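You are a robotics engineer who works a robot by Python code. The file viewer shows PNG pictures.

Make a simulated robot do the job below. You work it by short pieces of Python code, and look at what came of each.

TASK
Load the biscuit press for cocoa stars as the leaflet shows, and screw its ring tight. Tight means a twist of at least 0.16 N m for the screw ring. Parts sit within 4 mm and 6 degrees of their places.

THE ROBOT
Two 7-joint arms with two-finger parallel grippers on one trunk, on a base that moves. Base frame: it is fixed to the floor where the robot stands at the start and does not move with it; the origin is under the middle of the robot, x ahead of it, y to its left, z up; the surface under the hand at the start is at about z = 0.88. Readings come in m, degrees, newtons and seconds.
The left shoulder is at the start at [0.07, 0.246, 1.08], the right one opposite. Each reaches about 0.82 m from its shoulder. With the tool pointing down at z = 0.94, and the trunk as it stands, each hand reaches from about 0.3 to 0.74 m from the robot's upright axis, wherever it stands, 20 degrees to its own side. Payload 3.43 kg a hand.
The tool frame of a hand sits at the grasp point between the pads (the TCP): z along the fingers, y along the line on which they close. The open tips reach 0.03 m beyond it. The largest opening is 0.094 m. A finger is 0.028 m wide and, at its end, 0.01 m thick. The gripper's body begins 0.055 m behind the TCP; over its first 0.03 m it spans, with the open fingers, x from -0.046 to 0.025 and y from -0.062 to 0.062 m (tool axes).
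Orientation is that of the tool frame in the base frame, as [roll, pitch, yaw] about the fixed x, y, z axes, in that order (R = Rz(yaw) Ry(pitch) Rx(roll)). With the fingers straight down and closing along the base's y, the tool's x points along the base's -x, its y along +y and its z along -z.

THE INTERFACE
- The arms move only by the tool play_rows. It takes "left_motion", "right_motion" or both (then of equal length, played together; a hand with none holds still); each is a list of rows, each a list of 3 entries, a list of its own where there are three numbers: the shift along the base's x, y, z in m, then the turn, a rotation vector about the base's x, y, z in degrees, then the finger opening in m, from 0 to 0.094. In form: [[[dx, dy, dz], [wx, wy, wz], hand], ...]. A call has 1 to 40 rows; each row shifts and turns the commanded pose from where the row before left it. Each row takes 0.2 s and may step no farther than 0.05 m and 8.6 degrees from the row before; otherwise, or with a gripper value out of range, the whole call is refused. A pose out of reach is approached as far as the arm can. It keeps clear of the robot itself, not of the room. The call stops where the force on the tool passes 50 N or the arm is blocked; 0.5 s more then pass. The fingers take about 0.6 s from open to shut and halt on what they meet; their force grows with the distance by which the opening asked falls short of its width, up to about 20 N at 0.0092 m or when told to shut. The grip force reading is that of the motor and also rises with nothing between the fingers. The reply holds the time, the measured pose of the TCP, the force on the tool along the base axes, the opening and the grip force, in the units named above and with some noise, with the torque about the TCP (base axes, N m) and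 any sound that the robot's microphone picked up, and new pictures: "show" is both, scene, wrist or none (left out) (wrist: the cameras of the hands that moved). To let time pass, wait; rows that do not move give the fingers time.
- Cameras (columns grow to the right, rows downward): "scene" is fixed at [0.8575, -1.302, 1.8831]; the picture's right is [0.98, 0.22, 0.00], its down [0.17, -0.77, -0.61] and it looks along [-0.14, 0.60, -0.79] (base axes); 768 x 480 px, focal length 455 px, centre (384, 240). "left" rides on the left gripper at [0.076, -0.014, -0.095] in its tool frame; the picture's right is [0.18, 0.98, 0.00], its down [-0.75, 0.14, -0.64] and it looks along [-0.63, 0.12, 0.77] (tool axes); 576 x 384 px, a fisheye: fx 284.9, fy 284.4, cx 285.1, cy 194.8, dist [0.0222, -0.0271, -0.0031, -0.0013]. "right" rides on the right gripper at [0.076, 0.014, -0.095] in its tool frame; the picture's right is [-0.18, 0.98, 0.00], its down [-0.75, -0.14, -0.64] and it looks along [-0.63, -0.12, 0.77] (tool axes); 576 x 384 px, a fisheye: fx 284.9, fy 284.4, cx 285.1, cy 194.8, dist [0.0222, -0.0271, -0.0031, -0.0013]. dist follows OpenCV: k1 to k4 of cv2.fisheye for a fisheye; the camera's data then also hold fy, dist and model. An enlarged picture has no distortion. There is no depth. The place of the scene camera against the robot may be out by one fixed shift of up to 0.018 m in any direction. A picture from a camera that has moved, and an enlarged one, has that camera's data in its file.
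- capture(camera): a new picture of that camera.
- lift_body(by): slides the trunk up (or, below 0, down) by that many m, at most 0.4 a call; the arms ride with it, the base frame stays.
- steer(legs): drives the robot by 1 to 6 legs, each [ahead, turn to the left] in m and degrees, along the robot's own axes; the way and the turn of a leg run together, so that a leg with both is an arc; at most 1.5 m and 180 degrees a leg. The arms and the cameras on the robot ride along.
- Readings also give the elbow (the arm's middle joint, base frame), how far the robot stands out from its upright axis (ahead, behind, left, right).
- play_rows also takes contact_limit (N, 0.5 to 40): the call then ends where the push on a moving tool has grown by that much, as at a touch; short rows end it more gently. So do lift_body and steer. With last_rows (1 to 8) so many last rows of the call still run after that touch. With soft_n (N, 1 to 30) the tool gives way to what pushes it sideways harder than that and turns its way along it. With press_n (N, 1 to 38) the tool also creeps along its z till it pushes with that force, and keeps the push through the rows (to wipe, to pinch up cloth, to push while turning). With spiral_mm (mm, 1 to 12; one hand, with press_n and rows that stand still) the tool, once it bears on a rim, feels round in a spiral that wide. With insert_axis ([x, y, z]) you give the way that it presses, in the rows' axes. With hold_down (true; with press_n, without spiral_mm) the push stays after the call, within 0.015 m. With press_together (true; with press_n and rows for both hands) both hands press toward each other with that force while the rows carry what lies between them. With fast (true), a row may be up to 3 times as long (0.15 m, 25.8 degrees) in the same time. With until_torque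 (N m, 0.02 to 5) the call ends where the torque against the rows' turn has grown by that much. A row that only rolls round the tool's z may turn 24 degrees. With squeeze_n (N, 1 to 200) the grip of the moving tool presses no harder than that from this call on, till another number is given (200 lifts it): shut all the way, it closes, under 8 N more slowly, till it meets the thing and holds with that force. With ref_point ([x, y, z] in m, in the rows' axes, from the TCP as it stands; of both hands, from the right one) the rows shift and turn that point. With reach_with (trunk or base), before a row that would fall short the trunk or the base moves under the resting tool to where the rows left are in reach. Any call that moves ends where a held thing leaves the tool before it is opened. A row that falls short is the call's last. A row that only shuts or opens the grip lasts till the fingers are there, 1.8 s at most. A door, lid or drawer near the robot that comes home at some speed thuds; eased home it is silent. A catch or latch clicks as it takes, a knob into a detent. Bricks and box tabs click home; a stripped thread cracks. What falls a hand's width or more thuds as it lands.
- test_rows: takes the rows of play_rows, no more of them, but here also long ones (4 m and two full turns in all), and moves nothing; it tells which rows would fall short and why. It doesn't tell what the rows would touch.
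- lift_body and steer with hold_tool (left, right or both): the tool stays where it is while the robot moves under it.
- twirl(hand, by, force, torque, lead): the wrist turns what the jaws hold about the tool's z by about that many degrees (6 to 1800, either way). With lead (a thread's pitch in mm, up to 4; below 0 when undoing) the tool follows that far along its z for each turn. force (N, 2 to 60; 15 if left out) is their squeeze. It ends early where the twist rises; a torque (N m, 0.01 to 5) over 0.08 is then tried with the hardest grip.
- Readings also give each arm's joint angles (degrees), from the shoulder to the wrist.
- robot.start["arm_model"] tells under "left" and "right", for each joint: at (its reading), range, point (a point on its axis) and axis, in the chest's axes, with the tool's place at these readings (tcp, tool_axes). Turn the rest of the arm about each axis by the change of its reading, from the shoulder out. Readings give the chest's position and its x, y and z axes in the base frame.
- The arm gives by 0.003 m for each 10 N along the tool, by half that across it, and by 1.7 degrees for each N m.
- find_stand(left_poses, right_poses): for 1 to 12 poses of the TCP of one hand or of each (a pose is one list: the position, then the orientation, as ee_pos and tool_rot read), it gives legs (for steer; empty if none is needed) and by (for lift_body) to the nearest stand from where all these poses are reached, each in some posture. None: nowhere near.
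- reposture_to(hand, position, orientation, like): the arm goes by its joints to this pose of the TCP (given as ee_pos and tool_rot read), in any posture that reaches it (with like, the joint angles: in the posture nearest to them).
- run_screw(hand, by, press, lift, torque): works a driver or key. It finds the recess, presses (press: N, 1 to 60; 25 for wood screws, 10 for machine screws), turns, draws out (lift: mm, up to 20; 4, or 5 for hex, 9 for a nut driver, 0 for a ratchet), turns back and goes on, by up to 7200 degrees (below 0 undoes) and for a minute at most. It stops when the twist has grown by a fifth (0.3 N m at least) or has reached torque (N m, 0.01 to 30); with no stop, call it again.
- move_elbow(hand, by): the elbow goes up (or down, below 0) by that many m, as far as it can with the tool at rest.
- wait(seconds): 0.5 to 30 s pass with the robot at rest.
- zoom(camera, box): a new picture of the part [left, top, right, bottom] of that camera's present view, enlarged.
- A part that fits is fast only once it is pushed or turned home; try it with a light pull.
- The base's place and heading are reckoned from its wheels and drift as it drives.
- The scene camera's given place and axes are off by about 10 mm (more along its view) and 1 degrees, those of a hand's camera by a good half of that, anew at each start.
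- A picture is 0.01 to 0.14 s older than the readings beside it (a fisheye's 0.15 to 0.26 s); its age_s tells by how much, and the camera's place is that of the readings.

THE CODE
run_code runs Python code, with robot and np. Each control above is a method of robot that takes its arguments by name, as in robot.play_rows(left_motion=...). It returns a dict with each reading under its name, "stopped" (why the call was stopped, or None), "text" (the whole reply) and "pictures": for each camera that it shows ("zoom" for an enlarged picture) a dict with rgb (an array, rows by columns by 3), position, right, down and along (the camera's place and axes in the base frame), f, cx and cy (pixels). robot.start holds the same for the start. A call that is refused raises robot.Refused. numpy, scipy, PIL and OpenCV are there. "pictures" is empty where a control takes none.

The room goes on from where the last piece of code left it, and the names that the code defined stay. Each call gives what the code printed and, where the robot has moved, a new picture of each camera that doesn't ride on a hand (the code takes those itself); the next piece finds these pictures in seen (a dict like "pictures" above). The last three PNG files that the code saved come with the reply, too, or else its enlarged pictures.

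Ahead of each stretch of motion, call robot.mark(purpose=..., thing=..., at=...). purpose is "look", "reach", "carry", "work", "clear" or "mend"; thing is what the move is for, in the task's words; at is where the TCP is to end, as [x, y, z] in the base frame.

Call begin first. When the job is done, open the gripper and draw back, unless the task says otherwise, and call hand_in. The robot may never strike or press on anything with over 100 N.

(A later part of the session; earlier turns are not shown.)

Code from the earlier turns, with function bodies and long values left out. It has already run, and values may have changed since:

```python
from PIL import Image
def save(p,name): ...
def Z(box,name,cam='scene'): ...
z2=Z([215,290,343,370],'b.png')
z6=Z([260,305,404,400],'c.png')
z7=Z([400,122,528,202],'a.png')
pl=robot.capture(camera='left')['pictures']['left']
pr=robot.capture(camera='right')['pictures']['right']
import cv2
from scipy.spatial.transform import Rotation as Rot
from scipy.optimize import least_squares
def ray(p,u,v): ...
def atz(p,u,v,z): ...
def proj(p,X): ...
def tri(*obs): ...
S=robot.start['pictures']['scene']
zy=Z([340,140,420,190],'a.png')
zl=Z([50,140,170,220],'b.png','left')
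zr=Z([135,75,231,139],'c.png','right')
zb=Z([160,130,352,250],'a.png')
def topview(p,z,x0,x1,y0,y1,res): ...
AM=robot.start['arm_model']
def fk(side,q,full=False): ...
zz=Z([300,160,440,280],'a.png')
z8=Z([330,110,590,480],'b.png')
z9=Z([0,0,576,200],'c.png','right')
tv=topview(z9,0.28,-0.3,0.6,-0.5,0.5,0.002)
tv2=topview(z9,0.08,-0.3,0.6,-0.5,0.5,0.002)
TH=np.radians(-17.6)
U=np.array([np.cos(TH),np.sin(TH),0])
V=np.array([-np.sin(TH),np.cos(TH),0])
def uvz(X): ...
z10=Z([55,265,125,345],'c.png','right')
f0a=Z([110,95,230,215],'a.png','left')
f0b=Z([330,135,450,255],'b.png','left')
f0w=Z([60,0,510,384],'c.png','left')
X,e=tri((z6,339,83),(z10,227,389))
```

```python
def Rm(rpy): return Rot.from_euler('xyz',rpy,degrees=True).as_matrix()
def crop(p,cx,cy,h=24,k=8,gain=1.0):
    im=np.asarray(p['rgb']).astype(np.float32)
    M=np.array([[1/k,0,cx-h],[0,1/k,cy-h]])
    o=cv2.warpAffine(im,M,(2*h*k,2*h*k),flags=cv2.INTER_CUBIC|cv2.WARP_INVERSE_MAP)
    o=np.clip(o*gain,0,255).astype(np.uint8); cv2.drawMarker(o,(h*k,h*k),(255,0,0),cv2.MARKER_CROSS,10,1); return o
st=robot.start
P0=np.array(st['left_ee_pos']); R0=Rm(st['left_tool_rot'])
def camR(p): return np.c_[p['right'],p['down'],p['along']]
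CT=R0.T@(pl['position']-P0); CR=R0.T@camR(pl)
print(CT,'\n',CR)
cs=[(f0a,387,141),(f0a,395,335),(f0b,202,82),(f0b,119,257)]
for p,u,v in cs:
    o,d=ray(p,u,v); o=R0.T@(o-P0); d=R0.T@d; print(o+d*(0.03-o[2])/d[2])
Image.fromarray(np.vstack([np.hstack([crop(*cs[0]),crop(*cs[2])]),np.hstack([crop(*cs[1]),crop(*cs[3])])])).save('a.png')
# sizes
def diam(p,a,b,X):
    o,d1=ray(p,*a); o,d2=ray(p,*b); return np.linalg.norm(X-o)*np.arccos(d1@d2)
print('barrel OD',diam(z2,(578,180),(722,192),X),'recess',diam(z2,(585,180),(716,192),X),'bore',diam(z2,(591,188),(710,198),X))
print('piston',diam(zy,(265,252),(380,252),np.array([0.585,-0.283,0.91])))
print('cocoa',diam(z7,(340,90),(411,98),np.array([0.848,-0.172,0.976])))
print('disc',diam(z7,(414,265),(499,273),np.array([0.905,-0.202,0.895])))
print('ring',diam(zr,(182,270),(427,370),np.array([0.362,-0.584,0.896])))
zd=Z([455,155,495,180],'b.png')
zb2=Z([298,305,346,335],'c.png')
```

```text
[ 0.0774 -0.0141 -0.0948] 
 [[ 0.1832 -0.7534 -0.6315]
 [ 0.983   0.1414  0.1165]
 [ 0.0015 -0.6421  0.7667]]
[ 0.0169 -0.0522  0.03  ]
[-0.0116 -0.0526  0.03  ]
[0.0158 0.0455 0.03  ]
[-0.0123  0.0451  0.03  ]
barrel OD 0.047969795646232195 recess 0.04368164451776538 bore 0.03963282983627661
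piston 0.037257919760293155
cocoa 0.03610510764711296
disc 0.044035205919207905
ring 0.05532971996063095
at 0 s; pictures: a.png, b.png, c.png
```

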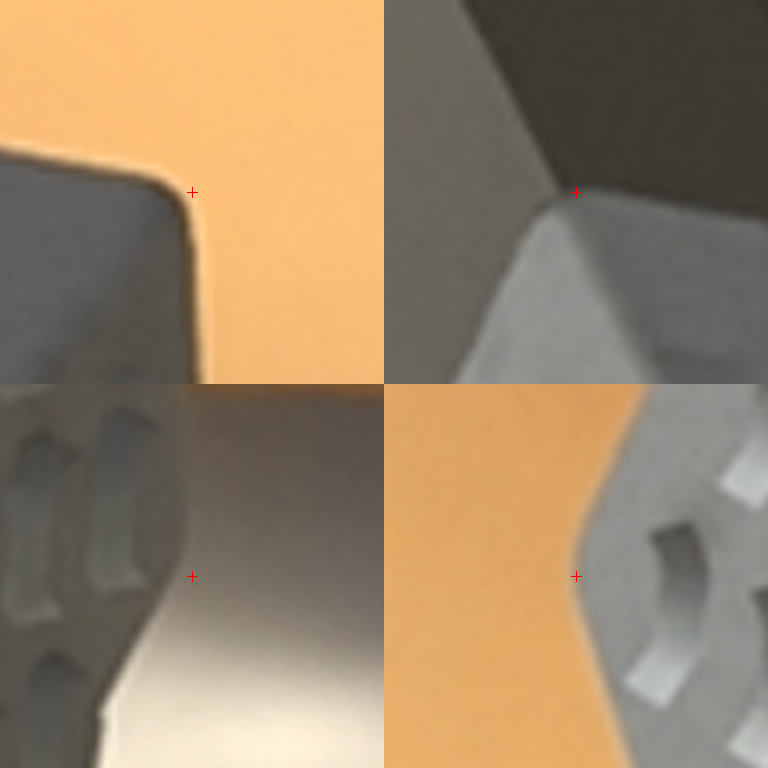

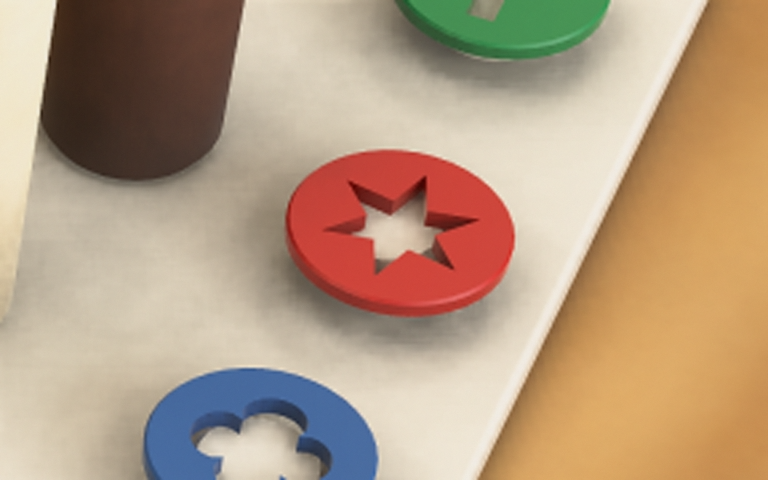

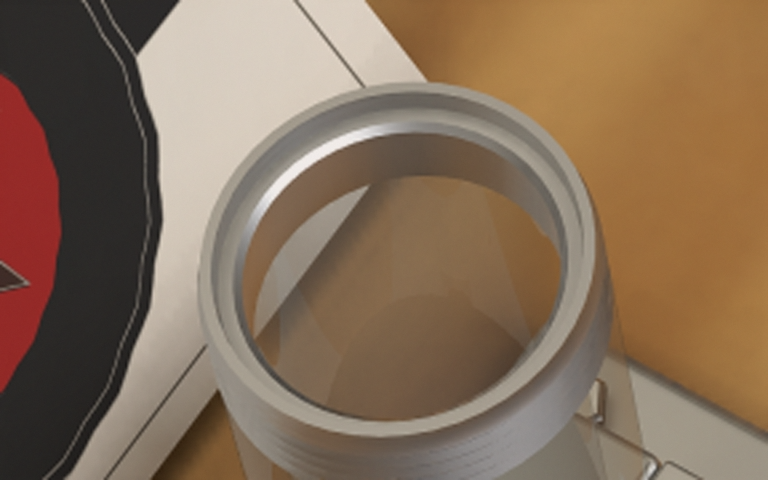

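```python
def rob(ax,th,P):
    t=np.radians(th); d=np.array(P[:2])-np.array(ax)
    return np.array([d[0]*np.cos(t)+d[1]*np.sin(t),-d[0]*np.sin(t)+d[1]*np.cos(t),P[2]-0.17])
A=(0.155,-0.27)
seq=[(rob((0,0),-28.4,(0.635,-0.09,1.05)),0),(rob((0,0),-28.4,(0.635,-0.09,0.925)),0),(rob((0,0),-28.4,(0.635,-0.09,1.16)),0),
 (rob(A,-92,(0.88,-0.67,1.16)),0),(rob(A,-92,(0.88,-0.67,1.07)),0),(rob(A,-92,(0.88,-0.67,1.15)),0),
 (rob(A,-42,(0.855,0.09,1.10)),-55),(rob(A,-42,(0.855,0.09,0.98)),-55),(rob(A,-42,(0.855,0.09,1.20)),-55),
 (rob(A,-92,(0.88,-0.67,1.20)),0),(rob(A,-92,(0.88,-0.67,1.09)),0),
 (rob(A,-42,(0.92,0.08,1.10)),-45),(rob(A,-42,(0.92,0.08,0.92)),-45),(rob(A,-42,(0.92,0.08,1.13)),-45),
 (rob(A,-92,(0.88,-0.67,1.13)),0),(rob(A,-55,(0.52,-0.447,1.13)),0),(rob(A,-55,(0.52,-0.447,0.912)),0)]
rows=[];P=P0.copy();y=0
for Q,yy in seq:
    rows.append([list(Q-P),[0,0,yy-y],0.07]);P=Q;y=yy; print(Q,round(np.linalg.norm(Q+[0,0,0.19]-[0.07,0.246,1.08]),3))
print(robot.test_rows(left_motion=rows)['text'])
for i in range(4):
    r=robot.capture(camera='left'); p=r['pictures']['left']; print(p['position'],p['along'],list(r.keys()))
```

```text
[0.6014 0.2229 0.88  ] 0.532
[0.6014 0.2229 0.755 ] 0.549
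[0.6014 0.2229 0.99  ] 0.541
[0.3745 0.7385 0.99  ] 0.588
[0.3745 0.7385 0.9   ] 0.579
[0.3745 0.7385 0.98  ] 0.586
[0.2793 0.7359 0.93  ] 0.534
[0.2793 0.7359 0.81  ] 0.539
[0.2793 0.7359 1.03  ] 0.551
[0.3745 0.7385 1.03  ] 0.596
[0.3745 0.7385 0.92  ] 0.58
[0.3343 0.772  0.93  ] 0.59
[0.3343 0.772  0.75  ] 0.605
[0.3343 0.772  0.96  ] 0.593
[0.3745 0.7385 0.96  ] 0.583
[0.3543 0.1975 0.96  ] 0.297
[0.3543 0.1975 0.742 ] 0.324
left hand would fall short: row 3, 4, 5, 6, 7, 8, 9, 10, 11, 12, 13, 14, 15, 16 (row 3: joint 7 at its end (1 is at the shoulder); short by 0.095 m and 0.0 degrees; another posture of the arm reaches the last pose; with reach_with the robot looks for a place from which the rows are in reach)
[ 0.2816 -0.0323  1.2266] [ 0.6313  0.1176 -0.7667] ['stopped', 'text', 'taken', 'pictures']
[ 0.2816 -0.0323  1.2266] [ 0.6313  0.1176 -0.7667] ['stopped', 'text', 'taken', 'pictures']
[ 0.2816 -0.0323  1.2266] [ 0.6313  0.1176 -0.7667] ['stopped', 'text', 'taken', 'pictures']
[ 0.2816 -0.0323  1.2266] [ 0.6313  0.1176 -0.7667] ['stopped', 'text', 'taken', 'pictures']
at 0 s; pictures: scene
```

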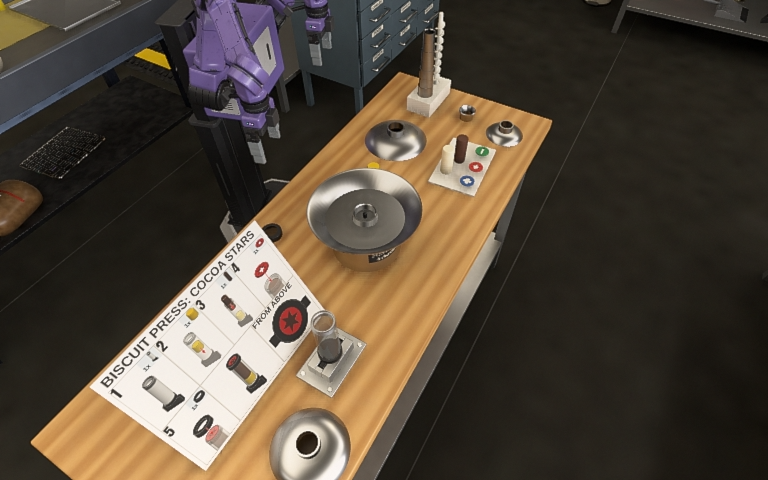

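```python
ys=[30,30,30,130,130,130,130,130,130,130,130,130,130,130,130,90,90]
rows=[];P=P0.copy();y=0
for (Q,_),yy in zip(seq,ys):
    rows.append([list(Q-P),[0,0,yy-y],0.07]);P=Q;y=yy
print(robot.test_rows(left_motion=rows)['text'])
def ik(side,q,P,R,n=60):
    q=np.array(q,float)
    for i in range(n):
        p,T=fk(side,q); e=np.r_[P-p,0.3*Rot.from_matrix(R@T.T).as_rotvec()]
        if np.linalg.norm(e)<1e-5: break
        J=np.zeros((6,7))
        for j in range(7):
            dq=q.copy(); dq[j]+=0.01; p2,T2=fk(side,dq); J[:,j]=np.r_[p2-p,0.3*Rot.from_matrix(T2@T.T).as_rotvec()]/0.01
        d=J.T@np.linalg.solve(J@J.T+1e-9*np.eye(6),e); q+=d*min(1,5/np.abs(d).max())
    return q
def Rdown(yaw): return Rm([180,0,yaw])
q=np.array(AM['left']['at'])
for (Q,_),yy in zip(seq,ys):
    q=ik('left',q,Q-[0,0,1.0794],Rdown(180+yy)); print(np.round(q),fk('left',q,True)[2][3])
print(r['text'],r['taken'])
```

```text
every row is in reach
[ 110.   33.   57.   75.   86.   88. -142.] [0.3172 0.3826 0.0708]
[  95.   30.   57.   69.   85.   75. -137.] [0.3339 0.3686 0.0068]
[ 120.   31.   57.   72.   88.  102. -150.] [0.3026 0.375  0.1184]
[ 154.   82.   33.   52.   48.  125. -127.] [0.1177 0.5305 0.0413]
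[ 146.   87.   32.   56.   58.  109. -117.] [0.1077 0.5347 0.011 ]
[ 153.   83.   34.   53.   48.  123. -126.] [0.1159 0.5315 0.0359]
[ 151.  111.   62.   74.    2.  148. -147.] [ 0.0438  0.5264 -0.0748]
[ 163.  123.   49.   73.    3.  130. -139.] [ 0.0476  0.5006 -0.1397]
[ 128.   99.   87.   68.   -9.  169. -165.] [ 0.0566  0.5368 -0.0125]
[ 132.   81.   68.   47.   29.  138. -139.] [0.1331 0.5275 0.0411]
[ 119.   88.   66.   56.   50.  115. -121.] [0.1087 0.5347 0.0073]
[ 121.   90.   68.   51.   44.  119. -130.] [0.0984 0.536  0.0041]
[  94.   81.   47.   42.  100.   78. -118.] [ 0.1387  0.5287 -0.0158]
[ 126.   89.   68.   49.   37.  126. -135.] [0.1039 0.5352 0.011 ]
[ 124.   86.   67.   54.   42.  124. -126.] [0.1143 0.5336 0.0158]
[129.  64.  64. 135.  76. 103. -56.] [0.1969 0.4936 0.0865]
[101.  56.  50. 129.  54.  74. -35.] [0.2518 0.4731 0.0145]
taken
at 0 s; pictures: scene
```

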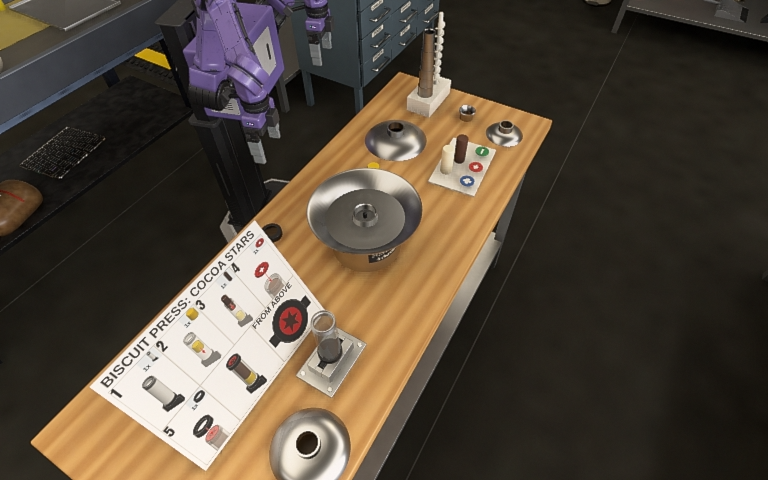

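```python
def W(u,v,z): return u*U+v*V+np.array([0,0,z])
last=dict(robot.start)
def rep(r,full=False):
    global last
    last=r
    if full: print(r['text']); return r
    print('t',r['time_s'],'stop',r['stopped'],'pos',r['left_ee_pos'],'uv',uvz(np.array(r['left_ee_pos']))[:2],'rot',r['left_tool_rot'],'F',r['left_contact_force'],'M',r['left_moment'],'gap',r['left_finger_gap'],r['left_finger_force'])
    print('   q',r['left_joint angles'],'elbow',uvz(np.array(r['left_elbow'])),'base',r['robot x, y, heading'],'chest',r['chest position'])
    known=set(robot.start.keys())
    ex={k:v for k,v in r.items() if k not in known}
    if ex: print('   extra',ex)
    return r
robot.mark(purpose='reach',thing='yellow piston of the biscuit press',at=[0.58,-0.285,0.925])
r=rep(robot.lift_body(by=0.17),True)
c1={c:robot.capture(camera=c)['pictures'][c] for c in ('left','right')}
w1={c:robot.zoom(camera=c,box=[60,0,510,384])['pictures']['zoom'] for c in ('left','right')}
r=rep(robot.steer(legs=[[0,-46]]),True)
c2={c:robot.capture(camera=c)['pictures'][c] for c in ('left','right')}
w2={c:robot.zoom(camera=c,box=[60,0,510,384])['pictures']['zoom'] for c in ('left','right')}
Image.fromarray(np.hstack([w1['left']['rgb'],w1['right']['rgb']])).save('a.png')
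Image.fromarray(np.hstack([w2['left']['rgb'],w2['right']['rgb']])).save('b.png')
```

```text
time_s: 2.7
left_ee_pos: [0.3587, -0.018, 1.3001]
left_tool_rot: [-180.0, 0.0, -179.9]
left_contact_force: [0.4, 0.0, 0.8]
left_moment: [-0.02, -0.04, -0.03]
left_finger_gap: 0.0939
left_finger_force: 0.2
left_joint angles: [138.0, 16.9, 81.6, 96.9, 99.6, 111.9, -139.3]
left_elbow: [0.2641, 0.3041, 1.4592]
right_ee_pos: [0.3387, -0.4547, 1.277]
right_tool_rot: [180.0, -0.1, -179.9]
right_contact_force: [-0.4, 0.3, 0.7]
right_moment: [0.0, -0.02, -0.04]
right_finger_gap: 0.0938
right_finger_force: 0.1
right_joint angles: [169.5, -15.6, -50.3, 111.0, 44.9, -89.3, -28.4]
right_elbow: [0.1392, -0.1906, 1.5266]
trunk travel left (down, up): [-0.83, 0.01]
robot x, y, heading: [-0.0002, -0.0033, 0.1]
stands out: [0.418, 0.272, 0.363, 0.517]
chest position: [0.0015, -0.0006, 1.2494]
chest axes: [[1.0, 0.0, -0.0004], [0.0, 1.0, 0.0001], [0.0004, -0.0001, 1.0]]
time_s: 5.6
left_ee_pos: [0.2341, -0.2705, 1.3006]
left_tool_rot: [179.9, 0.0, 134.1]
left_contact_force: [-0.3, 0.5, -0.1]
left_moment: [-0.02, 0.01, 0.01]
left_finger_gap: 0.0939
left_finger_force: 0.1
left_joint angles: [138.1, 16.9, 81.6, 96.8, 99.6, 112.0, -139.4]
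left_elbow: [0.401, 0.0207, 1.4573]
right_ee_pos: [-0.0917, -0.5591, 1.2778]
right_tool_rot: [-179.9, 0.0, 134.1]
right_contact_force: [-0.3, -0.2, -0.5]
right_moment: [0.01, -0.01, 0.01]
right_finger_gap: 0.0938
right_finger_force: 0.0
right_joint angles: [169.7, -15.6, -50.2, 111.0, 44.9, -89.4, -28.3]
right_elbow: [-0.0399, -0.2342, 1.5262]
trunk travel left (down, up): [-0.83, 0.01]
robot x, y, heading: [0.0002, 0.0021, -46.0]
stands out: [0.418, 0.272, 0.362, 0.517]
chest position: [0.001, -0.0014, 1.2492]
chest axes: [[0.6953, -0.7188, 0.0], [0.7188, 0.6953, 0.0005], [-0.0004, -0.0004, 1.0]]
at 6 s; pictures: scene, a.png, b.png
```

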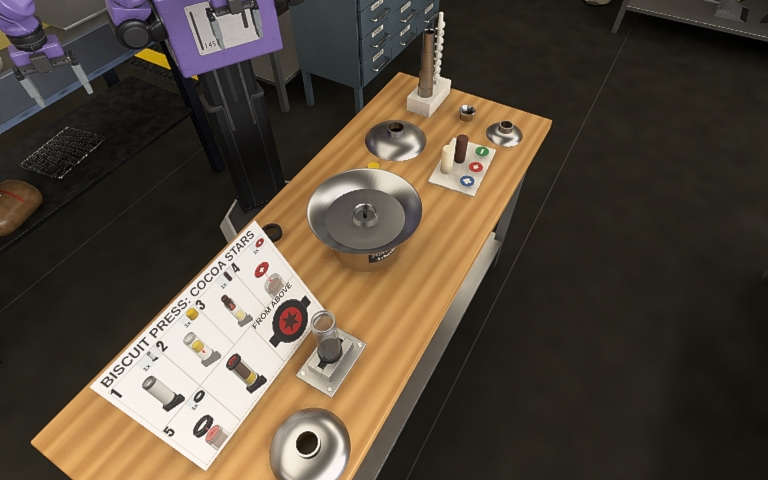

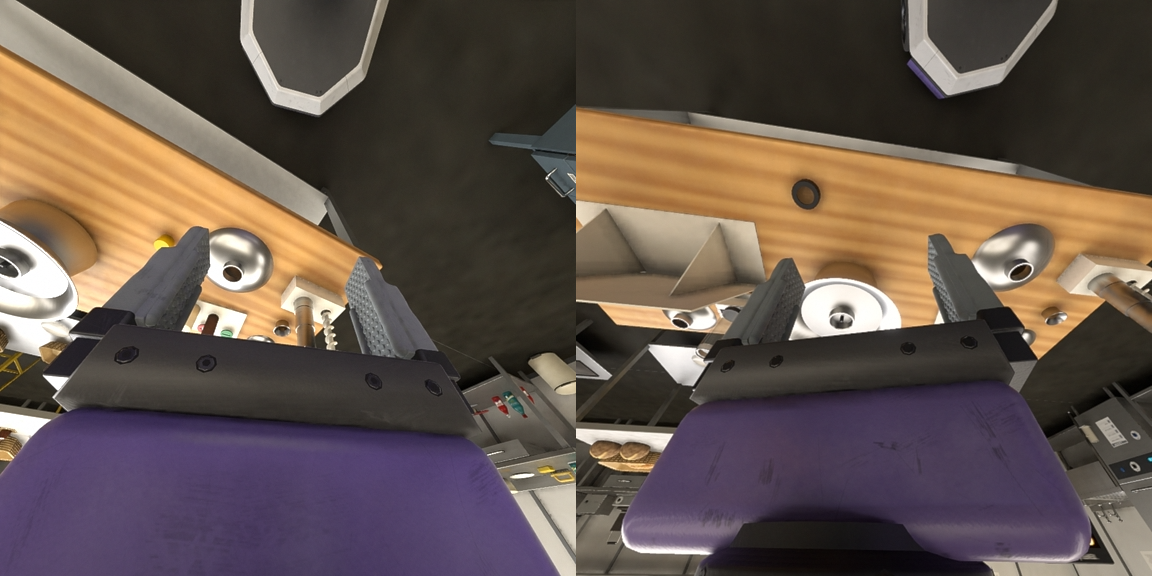

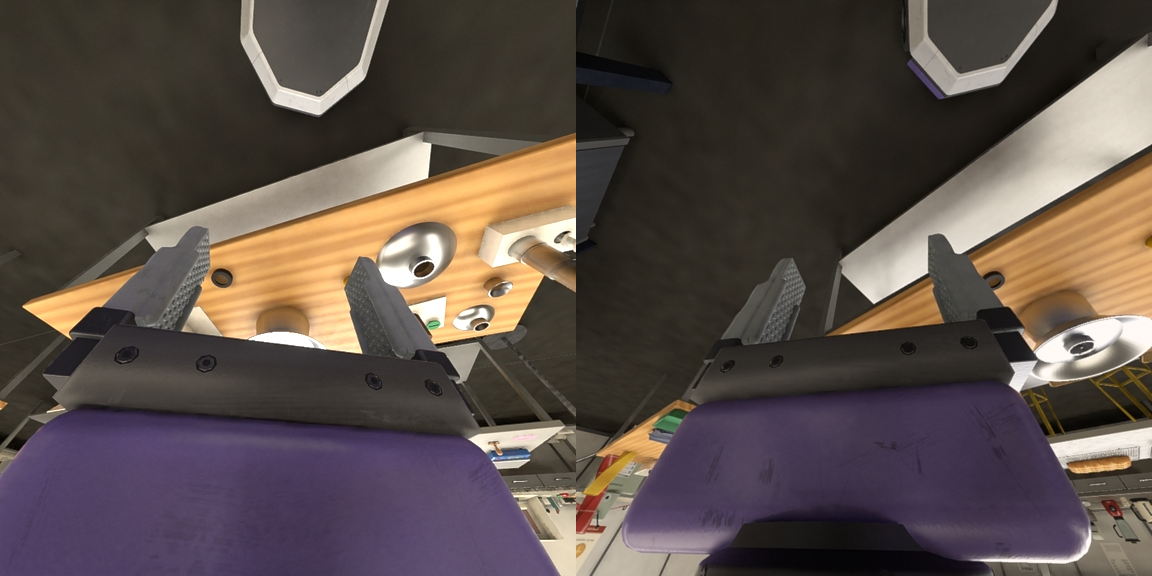

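```python
from scipy.interpolate import CubicSpline, PchipInterpolator
print('piston',atz(w1['left'],162,245,0.91),atz(zl,250,321,0.91))
print('bowl knob',tri((w1['right'],266,319),(zz,364,212)),tri((w1['left'],8,266),(w1['right'],266,319)))
def rows_to(Ps,R1=None,gap=None,speed=0.2,wspeed=35,P=None,R=None,g0=None,nmin=3,blend=0.04,gapfrac=0.7,rotspan=(0,1)):
    """smooth rows through way points Ps (world), ending in orientation R1"""
    P=np.array(last['left_ee_pos']) if P is None else np.array(P)
    R=Rm(last['left_tool_rot']) if R is None else R
    g0=G if g0 is None else g0; gap=g0 if gap is None else gap
    pts=[P]+[np.array(x,float) for x in np.atleast_2d(Ps)]
    path=[pts[0]]
    for i in range(1,len(pts)-1):
        a,b,c=pts[i-1],pts[i],pts[i+1]; la,lc=np.linalg.norm(a-b),np.linalg.norm(c-b)
        a2=b+(a-b)*min(0.5,blend/la); c2_=b+(c-b)*min(0.5,blend/lc)
        for t in np.linspace(0,1,12): path.append((1-t)**2*a2+2*t*(1-t)*b+t*t*c2_)
    path.append(pts[-1]); path=np.array(path)
    s=np.r_[0,np.cumsum(np.linalg.norm(np.diff(path,axis=0),axis=1)+1e-9)]; L=s[-1]
    w=np.zeros(3) if R1 is None else np.degrees(Rot.from_matrix(R1@R.T).as_rotvec())
    n=int(max(nmin,np.ceil(1.5*L/speed/0.2),np.ceil(1.5*np.linalg.norm(w)/wspeed/0.2/(rotspan[1]-rotspan[0])))); n=min(n,40)
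    t=np.linspace(0,1,n+1); sm=lambda x:(lambda y:3*y**2-2*y**3)(np.clip(x,0,1)); f=sm(t)
    X=np.c_[[np.interp(f*L,s,path[:,k]) for k in range(3)]].T
    fr=sm((t-rotspan[0])/(rotspan[1]-rotspan[0]))
    return [[[float(x) for x in X[i+1]-X[i]],[float(x) for x in w*(fr[i+1]-fr[i])],float(gap)] for i in range(n)]
G=0.094
def go(Ps,R1=None,gap=None,test=True,opts={},**kw):
    global G
    rows=rows_to(Ps,R1,gap,**kw)
    if test:
        t=robot.test_rows(left_motion=rows)['text']
        if 'every row is in reach' not in t: print('NOT MOVED:',t); return None
    G=rows[-1][2]
    return rep(robot.play_rows(left_motion=rows,**opts))
LOG=[]
def look(name=None,box=[170,40,400,270]):
    p=robot.zoom(camera='left',box=box)['pictures']['zoom']
    if name: save(p,name)
    return p
def lookall(tag):
    c=robot.capture(camera='left')['pictures']['left']; w=look(None,[60,0,510,384]); m=look(None,[150,10,430,290])
    LOG.append(dict(tag=tag,c=c,w=w,m=m,st=dict(last))); return LOG[-1]
robot.mark(purpose='reach',thing='yellow piston of the biscuit press',at=[0.578,-0.283,0.93])
r=go([[0.54,-0.275,1.12],[0.575,-0.283,1.02]],Rdown(159),0.064,blend=0.1)
L1=lookall('piston hover'); save(L1['w'],'a.png'); save(L1['m'],'b.png')
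```

```text
piston [ 0.5827 -0.2981  0.91  ] [ 0.5866 -0.3069  0.91  ]
bowl knob (array([ 0.6381, -0.5643,  1.0062]), [0.003, 0.003]) (array([ 0.6228, -0.5615,  1.0198]), [0.0011, 0.0011])
t 9.6 stop None pos [0.5773, -0.2817, 1.0198] uv [ 0.6355 -0.094 ] rot [179.9, 0.2, 159.1] F [-0.5, -0.2, -1.1] M [-0.04, 0.01, -0.02] gap 0.0641 0.0
   q [105.5, 31.9, 58.0, 73.6, 85.2, 85.4, -144.9] elbow [0.4651 0.1834 1.3022] base [0.0002, 0.0021, -45.9] chest [0.0015, -0.0011, 1.2492]
   extra {"left joints allow a turn about the tool's z of": [20.0, -320.0]}
at 10 s; pictures: scene, a.png, b.png
```

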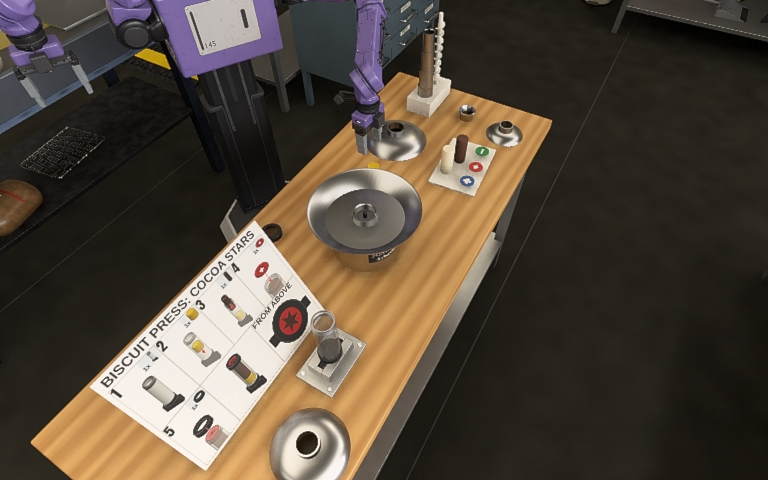

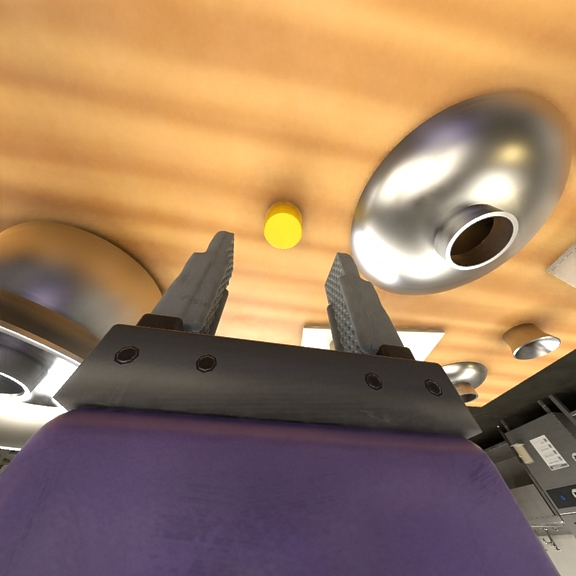

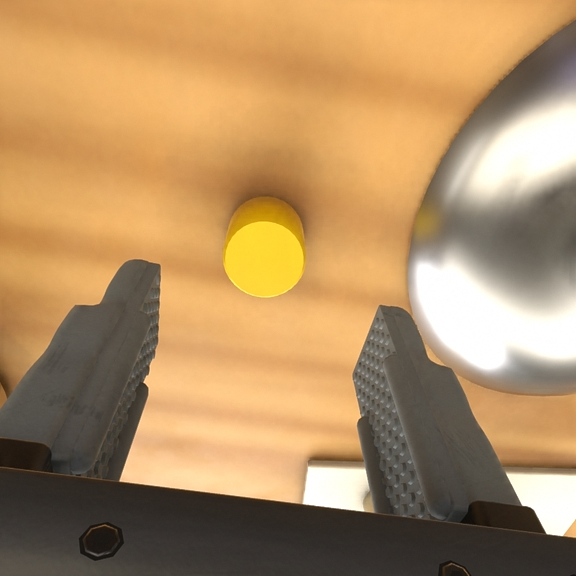

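```python
f1a=look(None,[130,95,250,215]); f1b=look(None,[300,125,420,245])
pz1=look('b.png',[240,85,320,165])
s1=look(None,[85,220,205,340]); s2=look(None,[360,240,480,360])
Image.fromarray(np.hstack([f1a['rgb'],f1b['rgb']])).save('a.png')
Image.fromarray(np.clip(np.hstack([s1['rgb'],s2['rgb']])*1.6,0,255).astype(np.uint8)).save('c.png')
for p,s in [(pl,robot.start),(L1['c'],L1['st'])]:
    R=Rm(s['left_tool_rot']); print(R.T@(p['position']-np.array(s['left_ee_pos'])), Rot.from_matrix(R.T@camR(p)).as_euler('ZXZ',degrees=True))
```

```text
[ 0.0774 -0.0141 -0.0948] [-100.4528   39.9489  179.8657]
[ 0.0766 -0.015  -0.0957] [-100.6159   39.7952 -179.9473]
at 10 s; pictures: b.png, a.png, c.png
```

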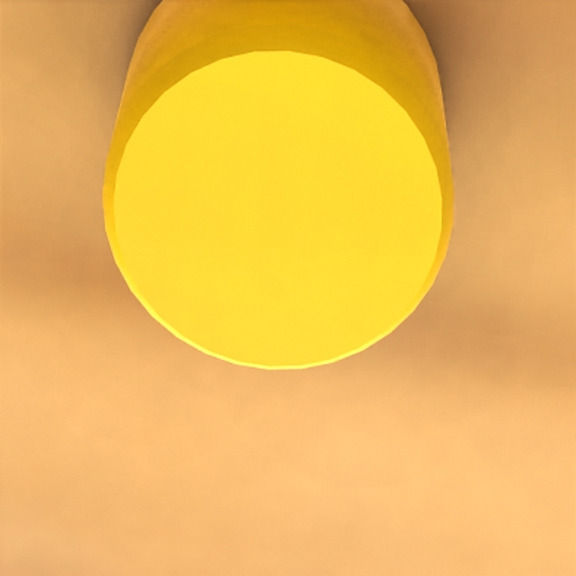

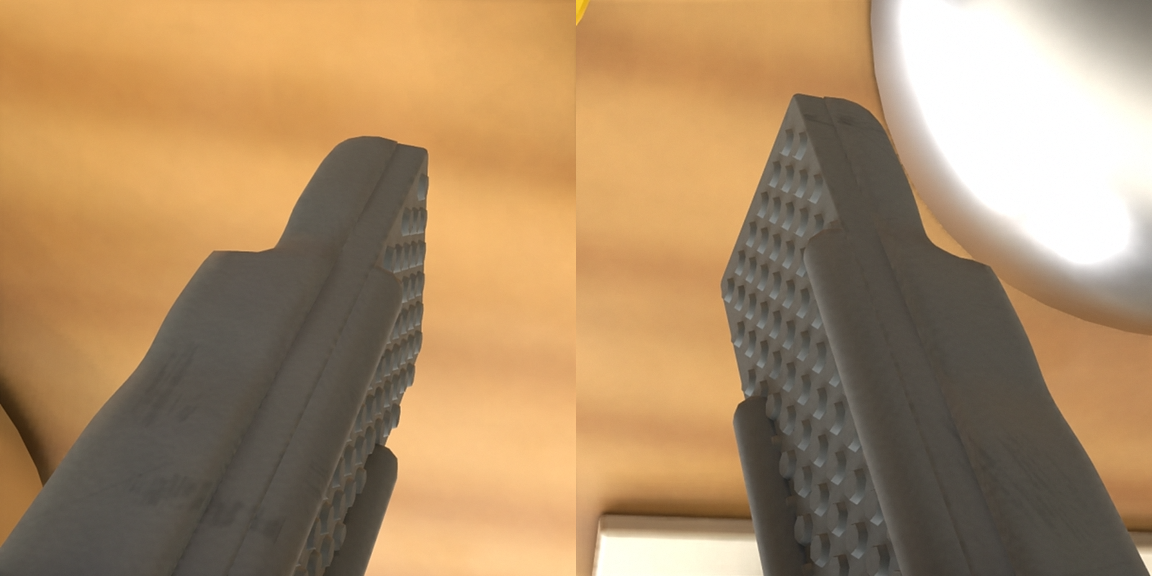

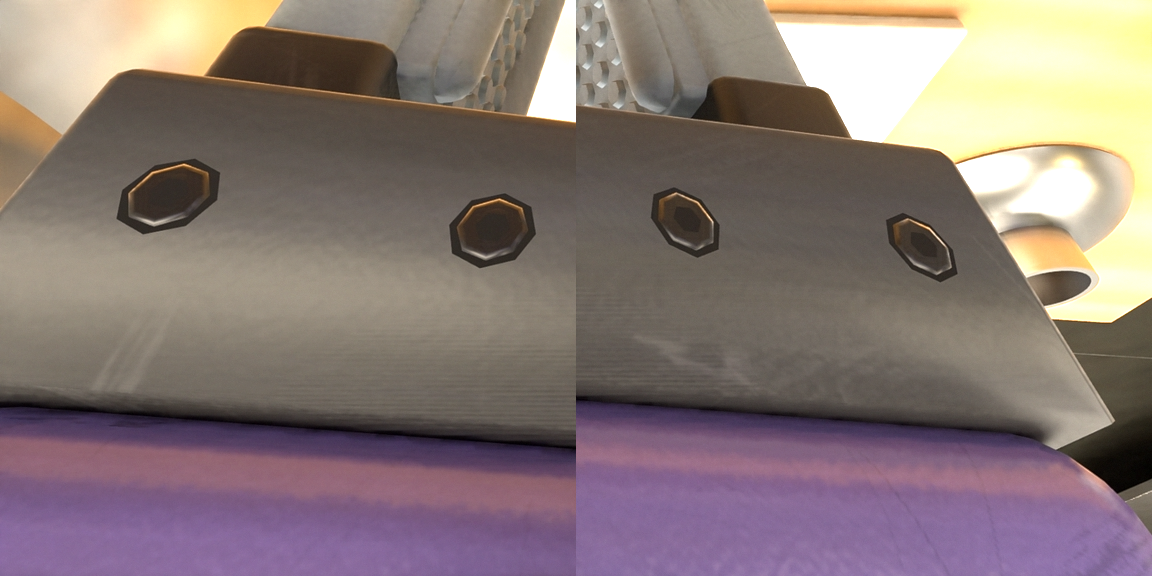

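```python
feat=[(f0a,386.3,139.8),(f0b,201,81.7),(f1a,427.7,149),(f1b,219,93),
      (f0a,394.5,335),(f0b,118.5,256.5),(f1b,144,283),(f0a,152,232.5),
      (f0b,402,245),(f1a,214,251),(f1b,414,265.5),(f0a,357,132.5)]
ims=[crop(*f,h=16,k=8,gain=1.3) for f in feat]
Image.fromarray(np.vstack([np.hstack(ims[i:i+4]) for i in (0,4,8)])).save('a.png')
scr=[(s1,168.5,196),(s1,492.5,230.5),(s2,109.5,222),(s2,346,247)]
Image.fromarray(np.hstack([crop(*f,h=60,k=2,gain=1.6) for f in scr])).save('b.png')
pz1=look('c.png',[230,60,330,160])
for p in (pl,c1['left'],c2['left'],L1['c']): print(p['position'],Rot.from_matrix(camR(p)).as_euler('ZXZ',degrees=True))
for p in (pr,c1['right'],c2['right']): print(p['position'],Rot.from_matrix(camR(p)).as_euler('ZXZ',degrees=True))
```

```text
[ 0.2816 -0.0323  1.2266] [100.5528 140.0511  -0.1343]
[ 0.2817 -0.0332  1.3962] [100.5802 140.0519  -0.0464]
[ 0.1719 -0.2261  1.3962] [ 54.603  140.1245  -0.1092]
[ 0.5    -0.2684  1.1152] [ 79.7894 139.9897   0.1482]
[ 0.2631 -0.4402  1.2022] [ 79.417  140.0103   0.0006]
[ 0.2639 -0.4409  1.3727] [ 79.4947 140.0806   0.0268]
[-0.135  -0.4947  1.3727] [ 33.622  140.0513   0.1577]
at 10 s; pictures: a.png, b.png, c.png
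```

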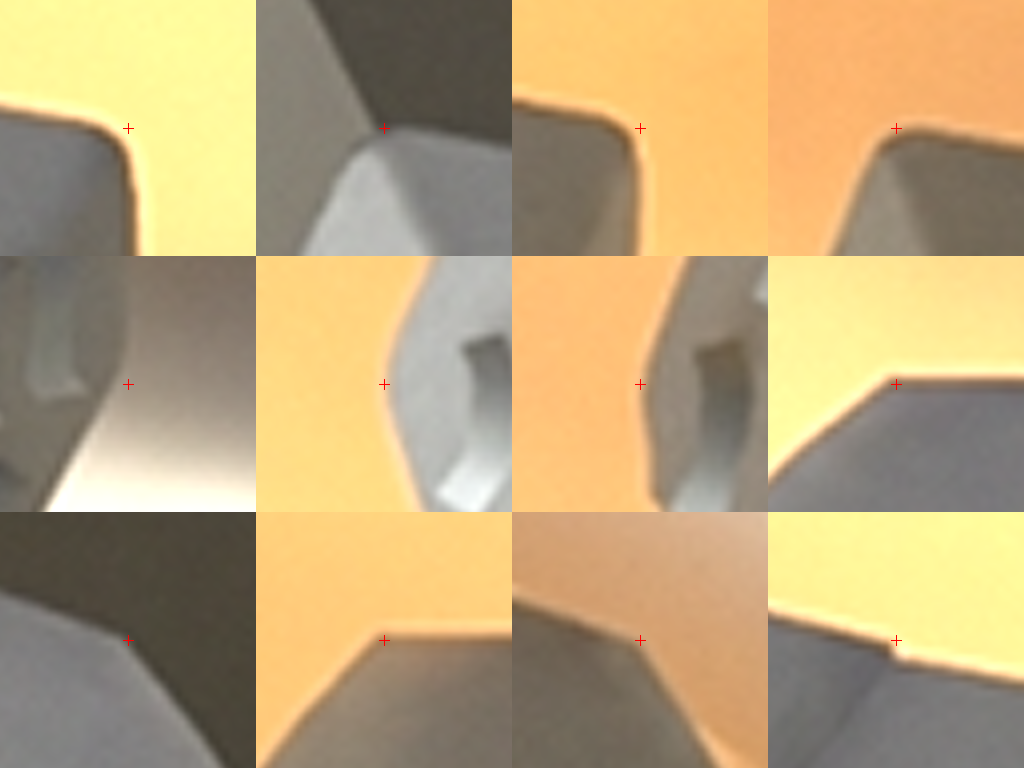

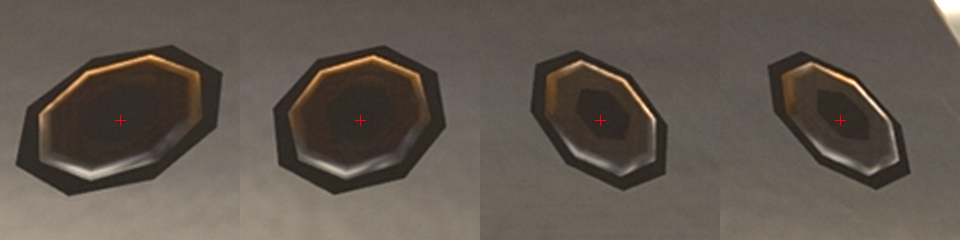

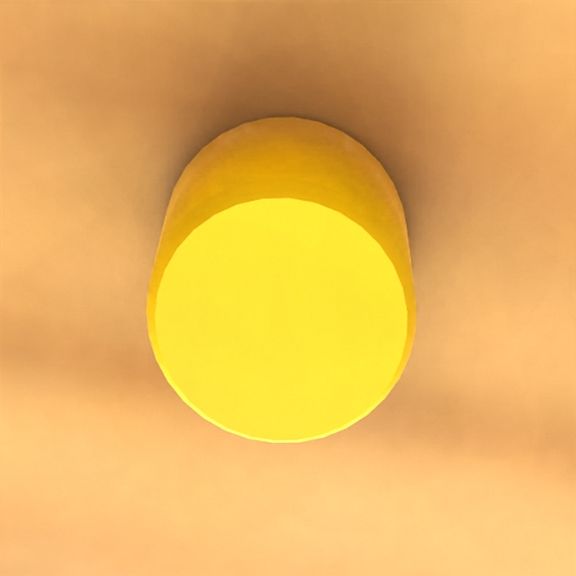

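```python
CT=np.array([0.0764,-0.0142,-0.0952]); CR=Rot.from_euler('ZXZ',[-100.52,39.95,180],degrees=True).as_matrix()
print(CR)
def mount(x): return CT+x[:3], Rot.from_rotvec(x[3:6]).as_matrix()@CR
def toolcam(p,x):
    t,R=mount(x); q=dict(p); q['position']=t; q['right'],q['down'],q['along']=R[:,0],R[:,1],R[:,2]; return q
gA,gB=0.0939,0.0641
FOBS=[('near',-1,gA,f0a,386.0,139.6),('near',1,gA,f0b,198.6,81.2),('near',-1,gB,f1a,427.7,148),('near',1,gB,f1b,217.8,92.6),
      ('far',-1,gA,f0a,394.3,332.5),('far',1,gA,f0b,118.2,256.5),('far',1,gB,f1b,143.6,283.5),
      ('sh',-1,gA,f0a,151.6,231.8),('sh',1,gA,f0b,401.5,245.2),('sh',-1,gB,f1a,213,250.2),('sh',1,gB,f1b,413.8,265.9)]
SOBS=[(0,-1,s1,168.5,196),(1,-1,s1,492.5,230.5),(1,1,s2,109,222),(0,1,s2,345.5,247)]
def fres(x):
    w,d,xs,ds,zs,sx,sy0,sy1=x[6:14]; out=[]
    for k,s,g,p,u,v in FOBS:
        X={'near':[w,s*(g/2+d),0.03],'far':[-w,s*(g/2+d),0.03],'sh':[xs,s*(g/2+ds),zs]}[k]
        out+=list((proj(toolcam(p,x),np.array(X))[0]-[u,v])/(1.2 if k=='far' else 0.7))
    for i,s,p,u,v in SOBS:
        out+=list((proj(toolcam(p,x),np.array([0.025,s*[sy0,sy1][i],sx]))[0]-[u,v])/1.0)
    out+=list(x[:3]/0.004)+list(np.degrees(x[3:6])/0.5)+[(w-0.014)/0.0005]
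    return np.array(out)
x0=np.r_[np.zeros(6),0.014,0.001,0.018,0.02,0.0,-0.06,0.045,0.025]
sol=least_squares(fres,x0,x_scale=0.001); XC=sol.x
cov=np.linalg.inv(sol.jac.T@sol.jac); sd=np.sqrt(np.diag(cov))
print('t',XC[:3],sd[:3],'rot',np.degrees(XC[3:6]),np.degrees(sd[3:6])); print(XC[6:],sd[6:]); print(np.round(sol.fun,1))
```

```text
[[ 0.1826 -0.7537 -0.6313]
 [ 0.9832  0.14    0.1172]
 [ 0.     -0.6421  0.7666]]
t [-0.0035  0.0032  0.0034] [0.0005 0.0002 0.0006] rot [ 0.0603  0.0423 -0.7446] [0.0539 0.2463 0.0464]
[ 0.0137  0.0006  0.0144  0.014   0.0003 -0.0637  0.0389  0.0213] [0.0001 0.0002 0.0002 0.0002 0.0004 0.0005 0.0003 0.0002]
[ 0.6  0.5  0.6 -0.3 -0.7  0.4  0.2 -0.5  0.2 -0.6 -0.8 -0.4 -0.1  0.7 -0.6 -0.3 -0.4 -0.4  0.4  0.3  0.2  0.4  0.  -0.2  0.  -0.1  0.   0.1  0.
  0.3 -0.9  0.8  0.9  0.1  0.1 -1.5 -0.6]
at 10 s; pictures: none, as the robot has not moved
```

```python
def orth(R): u,s,vt=np.linalg.svd(R); return u@vt
def toolpose(p,st=None):
    Rt=orth(camR(p))@CR.T; Pt=np.array(p['position'])-Rt@CT
    if st is not None:
        Pt=(Pt+np.array(st['left_ee_pos']))/2; Rt=orth(Rt+Rm(st['left_tool_rot']))
    return Pt,Rt
def cal(p,st=None,pose=None):
    Pt,Rt=toolpose(p,st) if pose is None else pose
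    t,R=mount(XC); q=dict(p); q['position']=Pt+Rt@t; R=Rt@R; q['right'],q['down'],q['along']=R[:,0],R[:,1],R[:,2]; return q
def tc(p): return toolcam(p,XC)
from scipy.ndimage import map_coordinates, gaussian_filter, gaussian_filter1d
def circ(c,r,a0=0,a1=360,n=120):
    a=np.radians(np.linspace(a0,a1,n)); return np.array(c)+np.c_[r*np.cos(a),r*np.sin(a),0*a]
def snap(p,uv,half=6,thr=3.0,ch=None):
    im=gaussian_filter(np.asarray(p['rgb']).astype(float),(0.7,0.7,0))
    t=np.gradient(uv,axis=0); t/=np.linalg.norm(t,axis=1)[:,None]; nrm=np.c_[t[:,1],-t[:,0]]
    s=np.arange(-half,half+0.01,0.25); out=[]
    for q,nn,tt in zip(uv,nrm,t):
        if not(half<q[0]<im.shape[1]-half and half<q[1]<im.shape[0]-half): continue
        prof=0
        for o in (-1,0,1):
            pts=q+s[:,None]*nn+o*tt
            prof=prof+np.stack([map_coordinates(im[:,:,k],[pts[:,1],pts[:,0]],order=1) for k in range(3)],1)/3
        g=gaussian_filter1d(prof,2,axis=0,order=1)*4
        g=np.linalg.norm(g,axis=1) if ch is None else np.abs(g@np.array(ch))
        i=g.argmax()
        if 1<i<len(s)-2 and g[i]>thr: out.append(q+s[i]*nn)
    return np.array(out).reshape(-1,2)
def bp(p,uv,z):
    uv=np.atleast_2d(uv); d=np.c_[(uv[:,0]-p['cx'])/p['f'],(uv[:,1]-p['cy'])/p['f'],np.ones(len(uv))]@camR(p).T
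    o=np.array(p['position']); return o+d*((z-o[2])/d[:,2])[:,None]
def fitc(p,uv,z):
    X=bp(p,uv,z)[:,:2]; A=np.c_[2*X,np.ones(len(X))]; s=np.linalg.lstsq(A,(X**2).sum(1),rcond=None)[0]
    f=least_squares(lambda x:np.linalg.norm(X-x[:2],axis=1)-x[2],[s[0],s[1],np.sqrt(s[2]+s[0]**2+s[1]**2)],loss='cauchy',f_scale=0.00012,x_scale=1e-3,ftol=1e-14,gtol=1e-14)
    return np.r_[f.x[:2],z],f.x[2],np.median(np.abs(f.fun))
def track(p,seed,z,arcs=[(0,360)],halves=(6,3),thr=3,ch=None):
    c,r,_=fitc(p,np.array(seed,float),z)
    for h in halves:
        uv=np.vstack([snap(p,proj(p,circ(c,r,a,b,max(8,int((b-a)/3)))),h,thr,ch) for a,b in arcs]); c,r,e=fitc(p,uv,z)
    return c,r,e,uv
def draw(p,curves,name,pts=None,k=1.5,gain=1.0):
    im=cv2.resize(np.clip(np.asarray(p['rgb'])*gain,0,255).astype(np.uint8),None,fx=k,fy=k,interpolation=cv2.INTER_CUBIC)
    cols=[(255,0,0),(0,255,0),(0,120,255),(255,0,255),(0,255,255),(255,255,0)]
    for i,X in enumerate(curves):
        for q in proj(p,X): cv2.circle(im,tuple(int(round(((x+0.5)*k-0.5)*16)) for x in q),12,cols[i%6],-1,cv2.LINE_AA,4)
    if pts is not None:
        for q in pts: cv2.circle(im,tuple(int(round(((x+0.5)*k-0.5)*16)) for x in q),12,(0,0,255),-1,cv2.LINE_AA,4)
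    Image.fromarray(im).save(name)
p=cal(pz1,last)
for z in (0.905,0.91,0.915):
    c,r,e,uv=track(p,[(280,198),(156,318),(407,318),(200,230),(360,228)],z,[(70,250)]); 
    c2_,r2,e2,uv2=track(p,[(147,315),(280,443),(416,318),(190,408),(380,403)],z-0.001,[(-100,60)])
    print(z,c,r,e,c2_,r2,e2)
cb,rb,e,uvb=track(p,[(175,185),(215,138),(283,117),(350,135),(398,187)],0.881,[(95,225)]); print(cb,rb,e)
draw(p,[circ(c,r),circ(c2_,r2),circ(cb,rb)],'a.png')
print(toolpose(pz1),last['left_ee_pos'])
print('old views',atz(cal(w1['left']),162,245,0.91),atz(cal(zl),250,321,0.91))
```

```text
0.905 [ 0.5927 -0.2866  0.905 ] 0.018655552116166315 3.140101537107802e-05 [ 0.5926 -0.2865  0.904 ] 0.019986423204181276 3.616669223385424e-05
0.91 [ 0.5906 -0.2861  0.91  ] 0.01820373112810645 3.063468404829704e-05 [ 0.5905 -0.286   0.909 ] 0.019505065229557562 3.531523721058555e-05
0.915 [ 0.5885 -0.2856  0.915 ] 0.017751893736161338 2.986855722156463e-05 [ 0.5883 -0.2855  0.914 ] 0.019023700138728596 3.446246145639639e-05
[ 0.5897 -0.2857  0.881 ] 0.01931128113057472 3.371703582277091e-05
(array([ 0.5766, -0.2822,  1.0201]), array([[-0.9346,  0.3558,  0.0013],
       [ 0.3558,  0.9346,  0.0014],
       [-0.0007,  0.0018, -1.    ]])) [0.5773, -0.2817, 1.0198]
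old views [ 0.5872 -0.2897  0.91  ] [ 0.5901 -0.2972  0.91  ]
at 10 s; pictures: a.png
```

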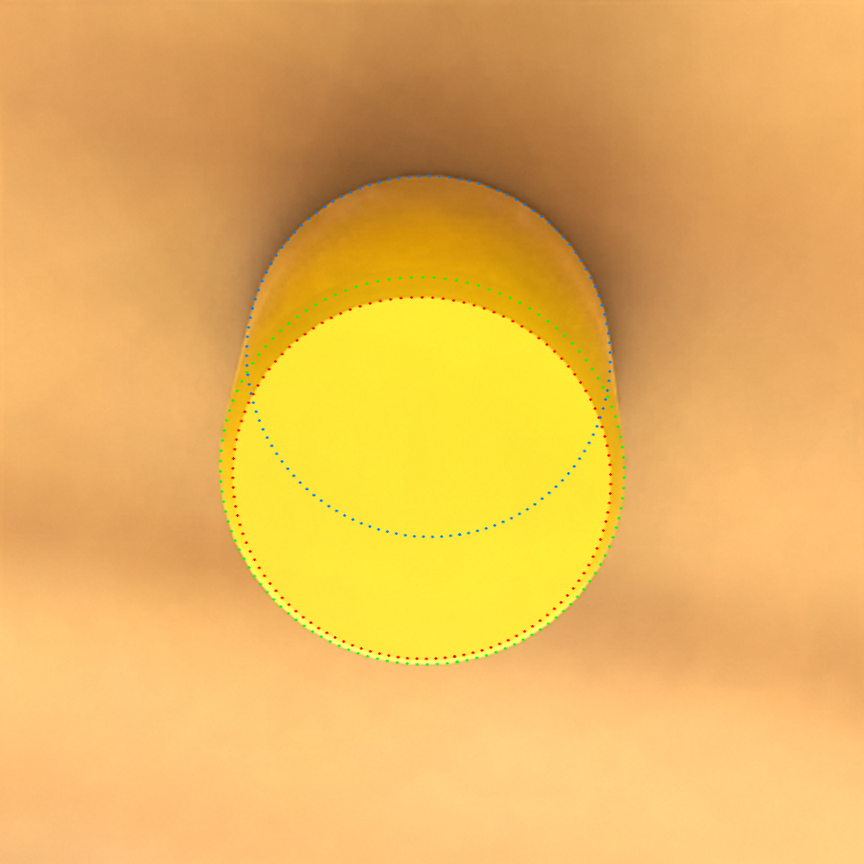

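```python
print('dome edge',atz(cal(L1['w']),352,235,0.885))
PA=(pz1,dict(last),uv,uv2,uvb)
robot.mark(purpose='reach',thing='yellow piston of the biscuit press',at=[0.589,-0.2856,0.93])
r=go([[0.5888,-0.2856,0.96]],Rdown(159),speed=0.12)
L2=lookall('piston near'); pz2=look('a.png',[215,85,345,215]); print(toolpose(pz2))
```

```text
dome edge [ 0.618  -0.2124  0.885 ]
t 10.9 stop None pos [0.5868, -0.2867, 0.9612] uv [ 0.646  -0.0958] rot [-179.8, -0.3, 159.0] F [0.8, -0.8, -1.0] M [0.04, 0.0, -0.03] gap 0.0641 0.0
   q [97.7, 29.2, 58.4, 66.6, 86.0, 80.0, -145.9] elbow [0.47   0.1596 1.2693] base [0.0002, 0.0021, -45.9] chest [0.0014, -0.0011, 1.2493]
   extra {"left joints allow a turn about the tool's z of": [20.0, -320.0]}
(array([ 0.5873, -0.2872,  0.9623]), array([[-0.9346,  0.3557, -0.0047],
       [ 0.3557,  0.9346, -0.0021],
       [ 0.0036, -0.0036, -1.    ]]))
at 11 s; pictures: scene, a.png
```

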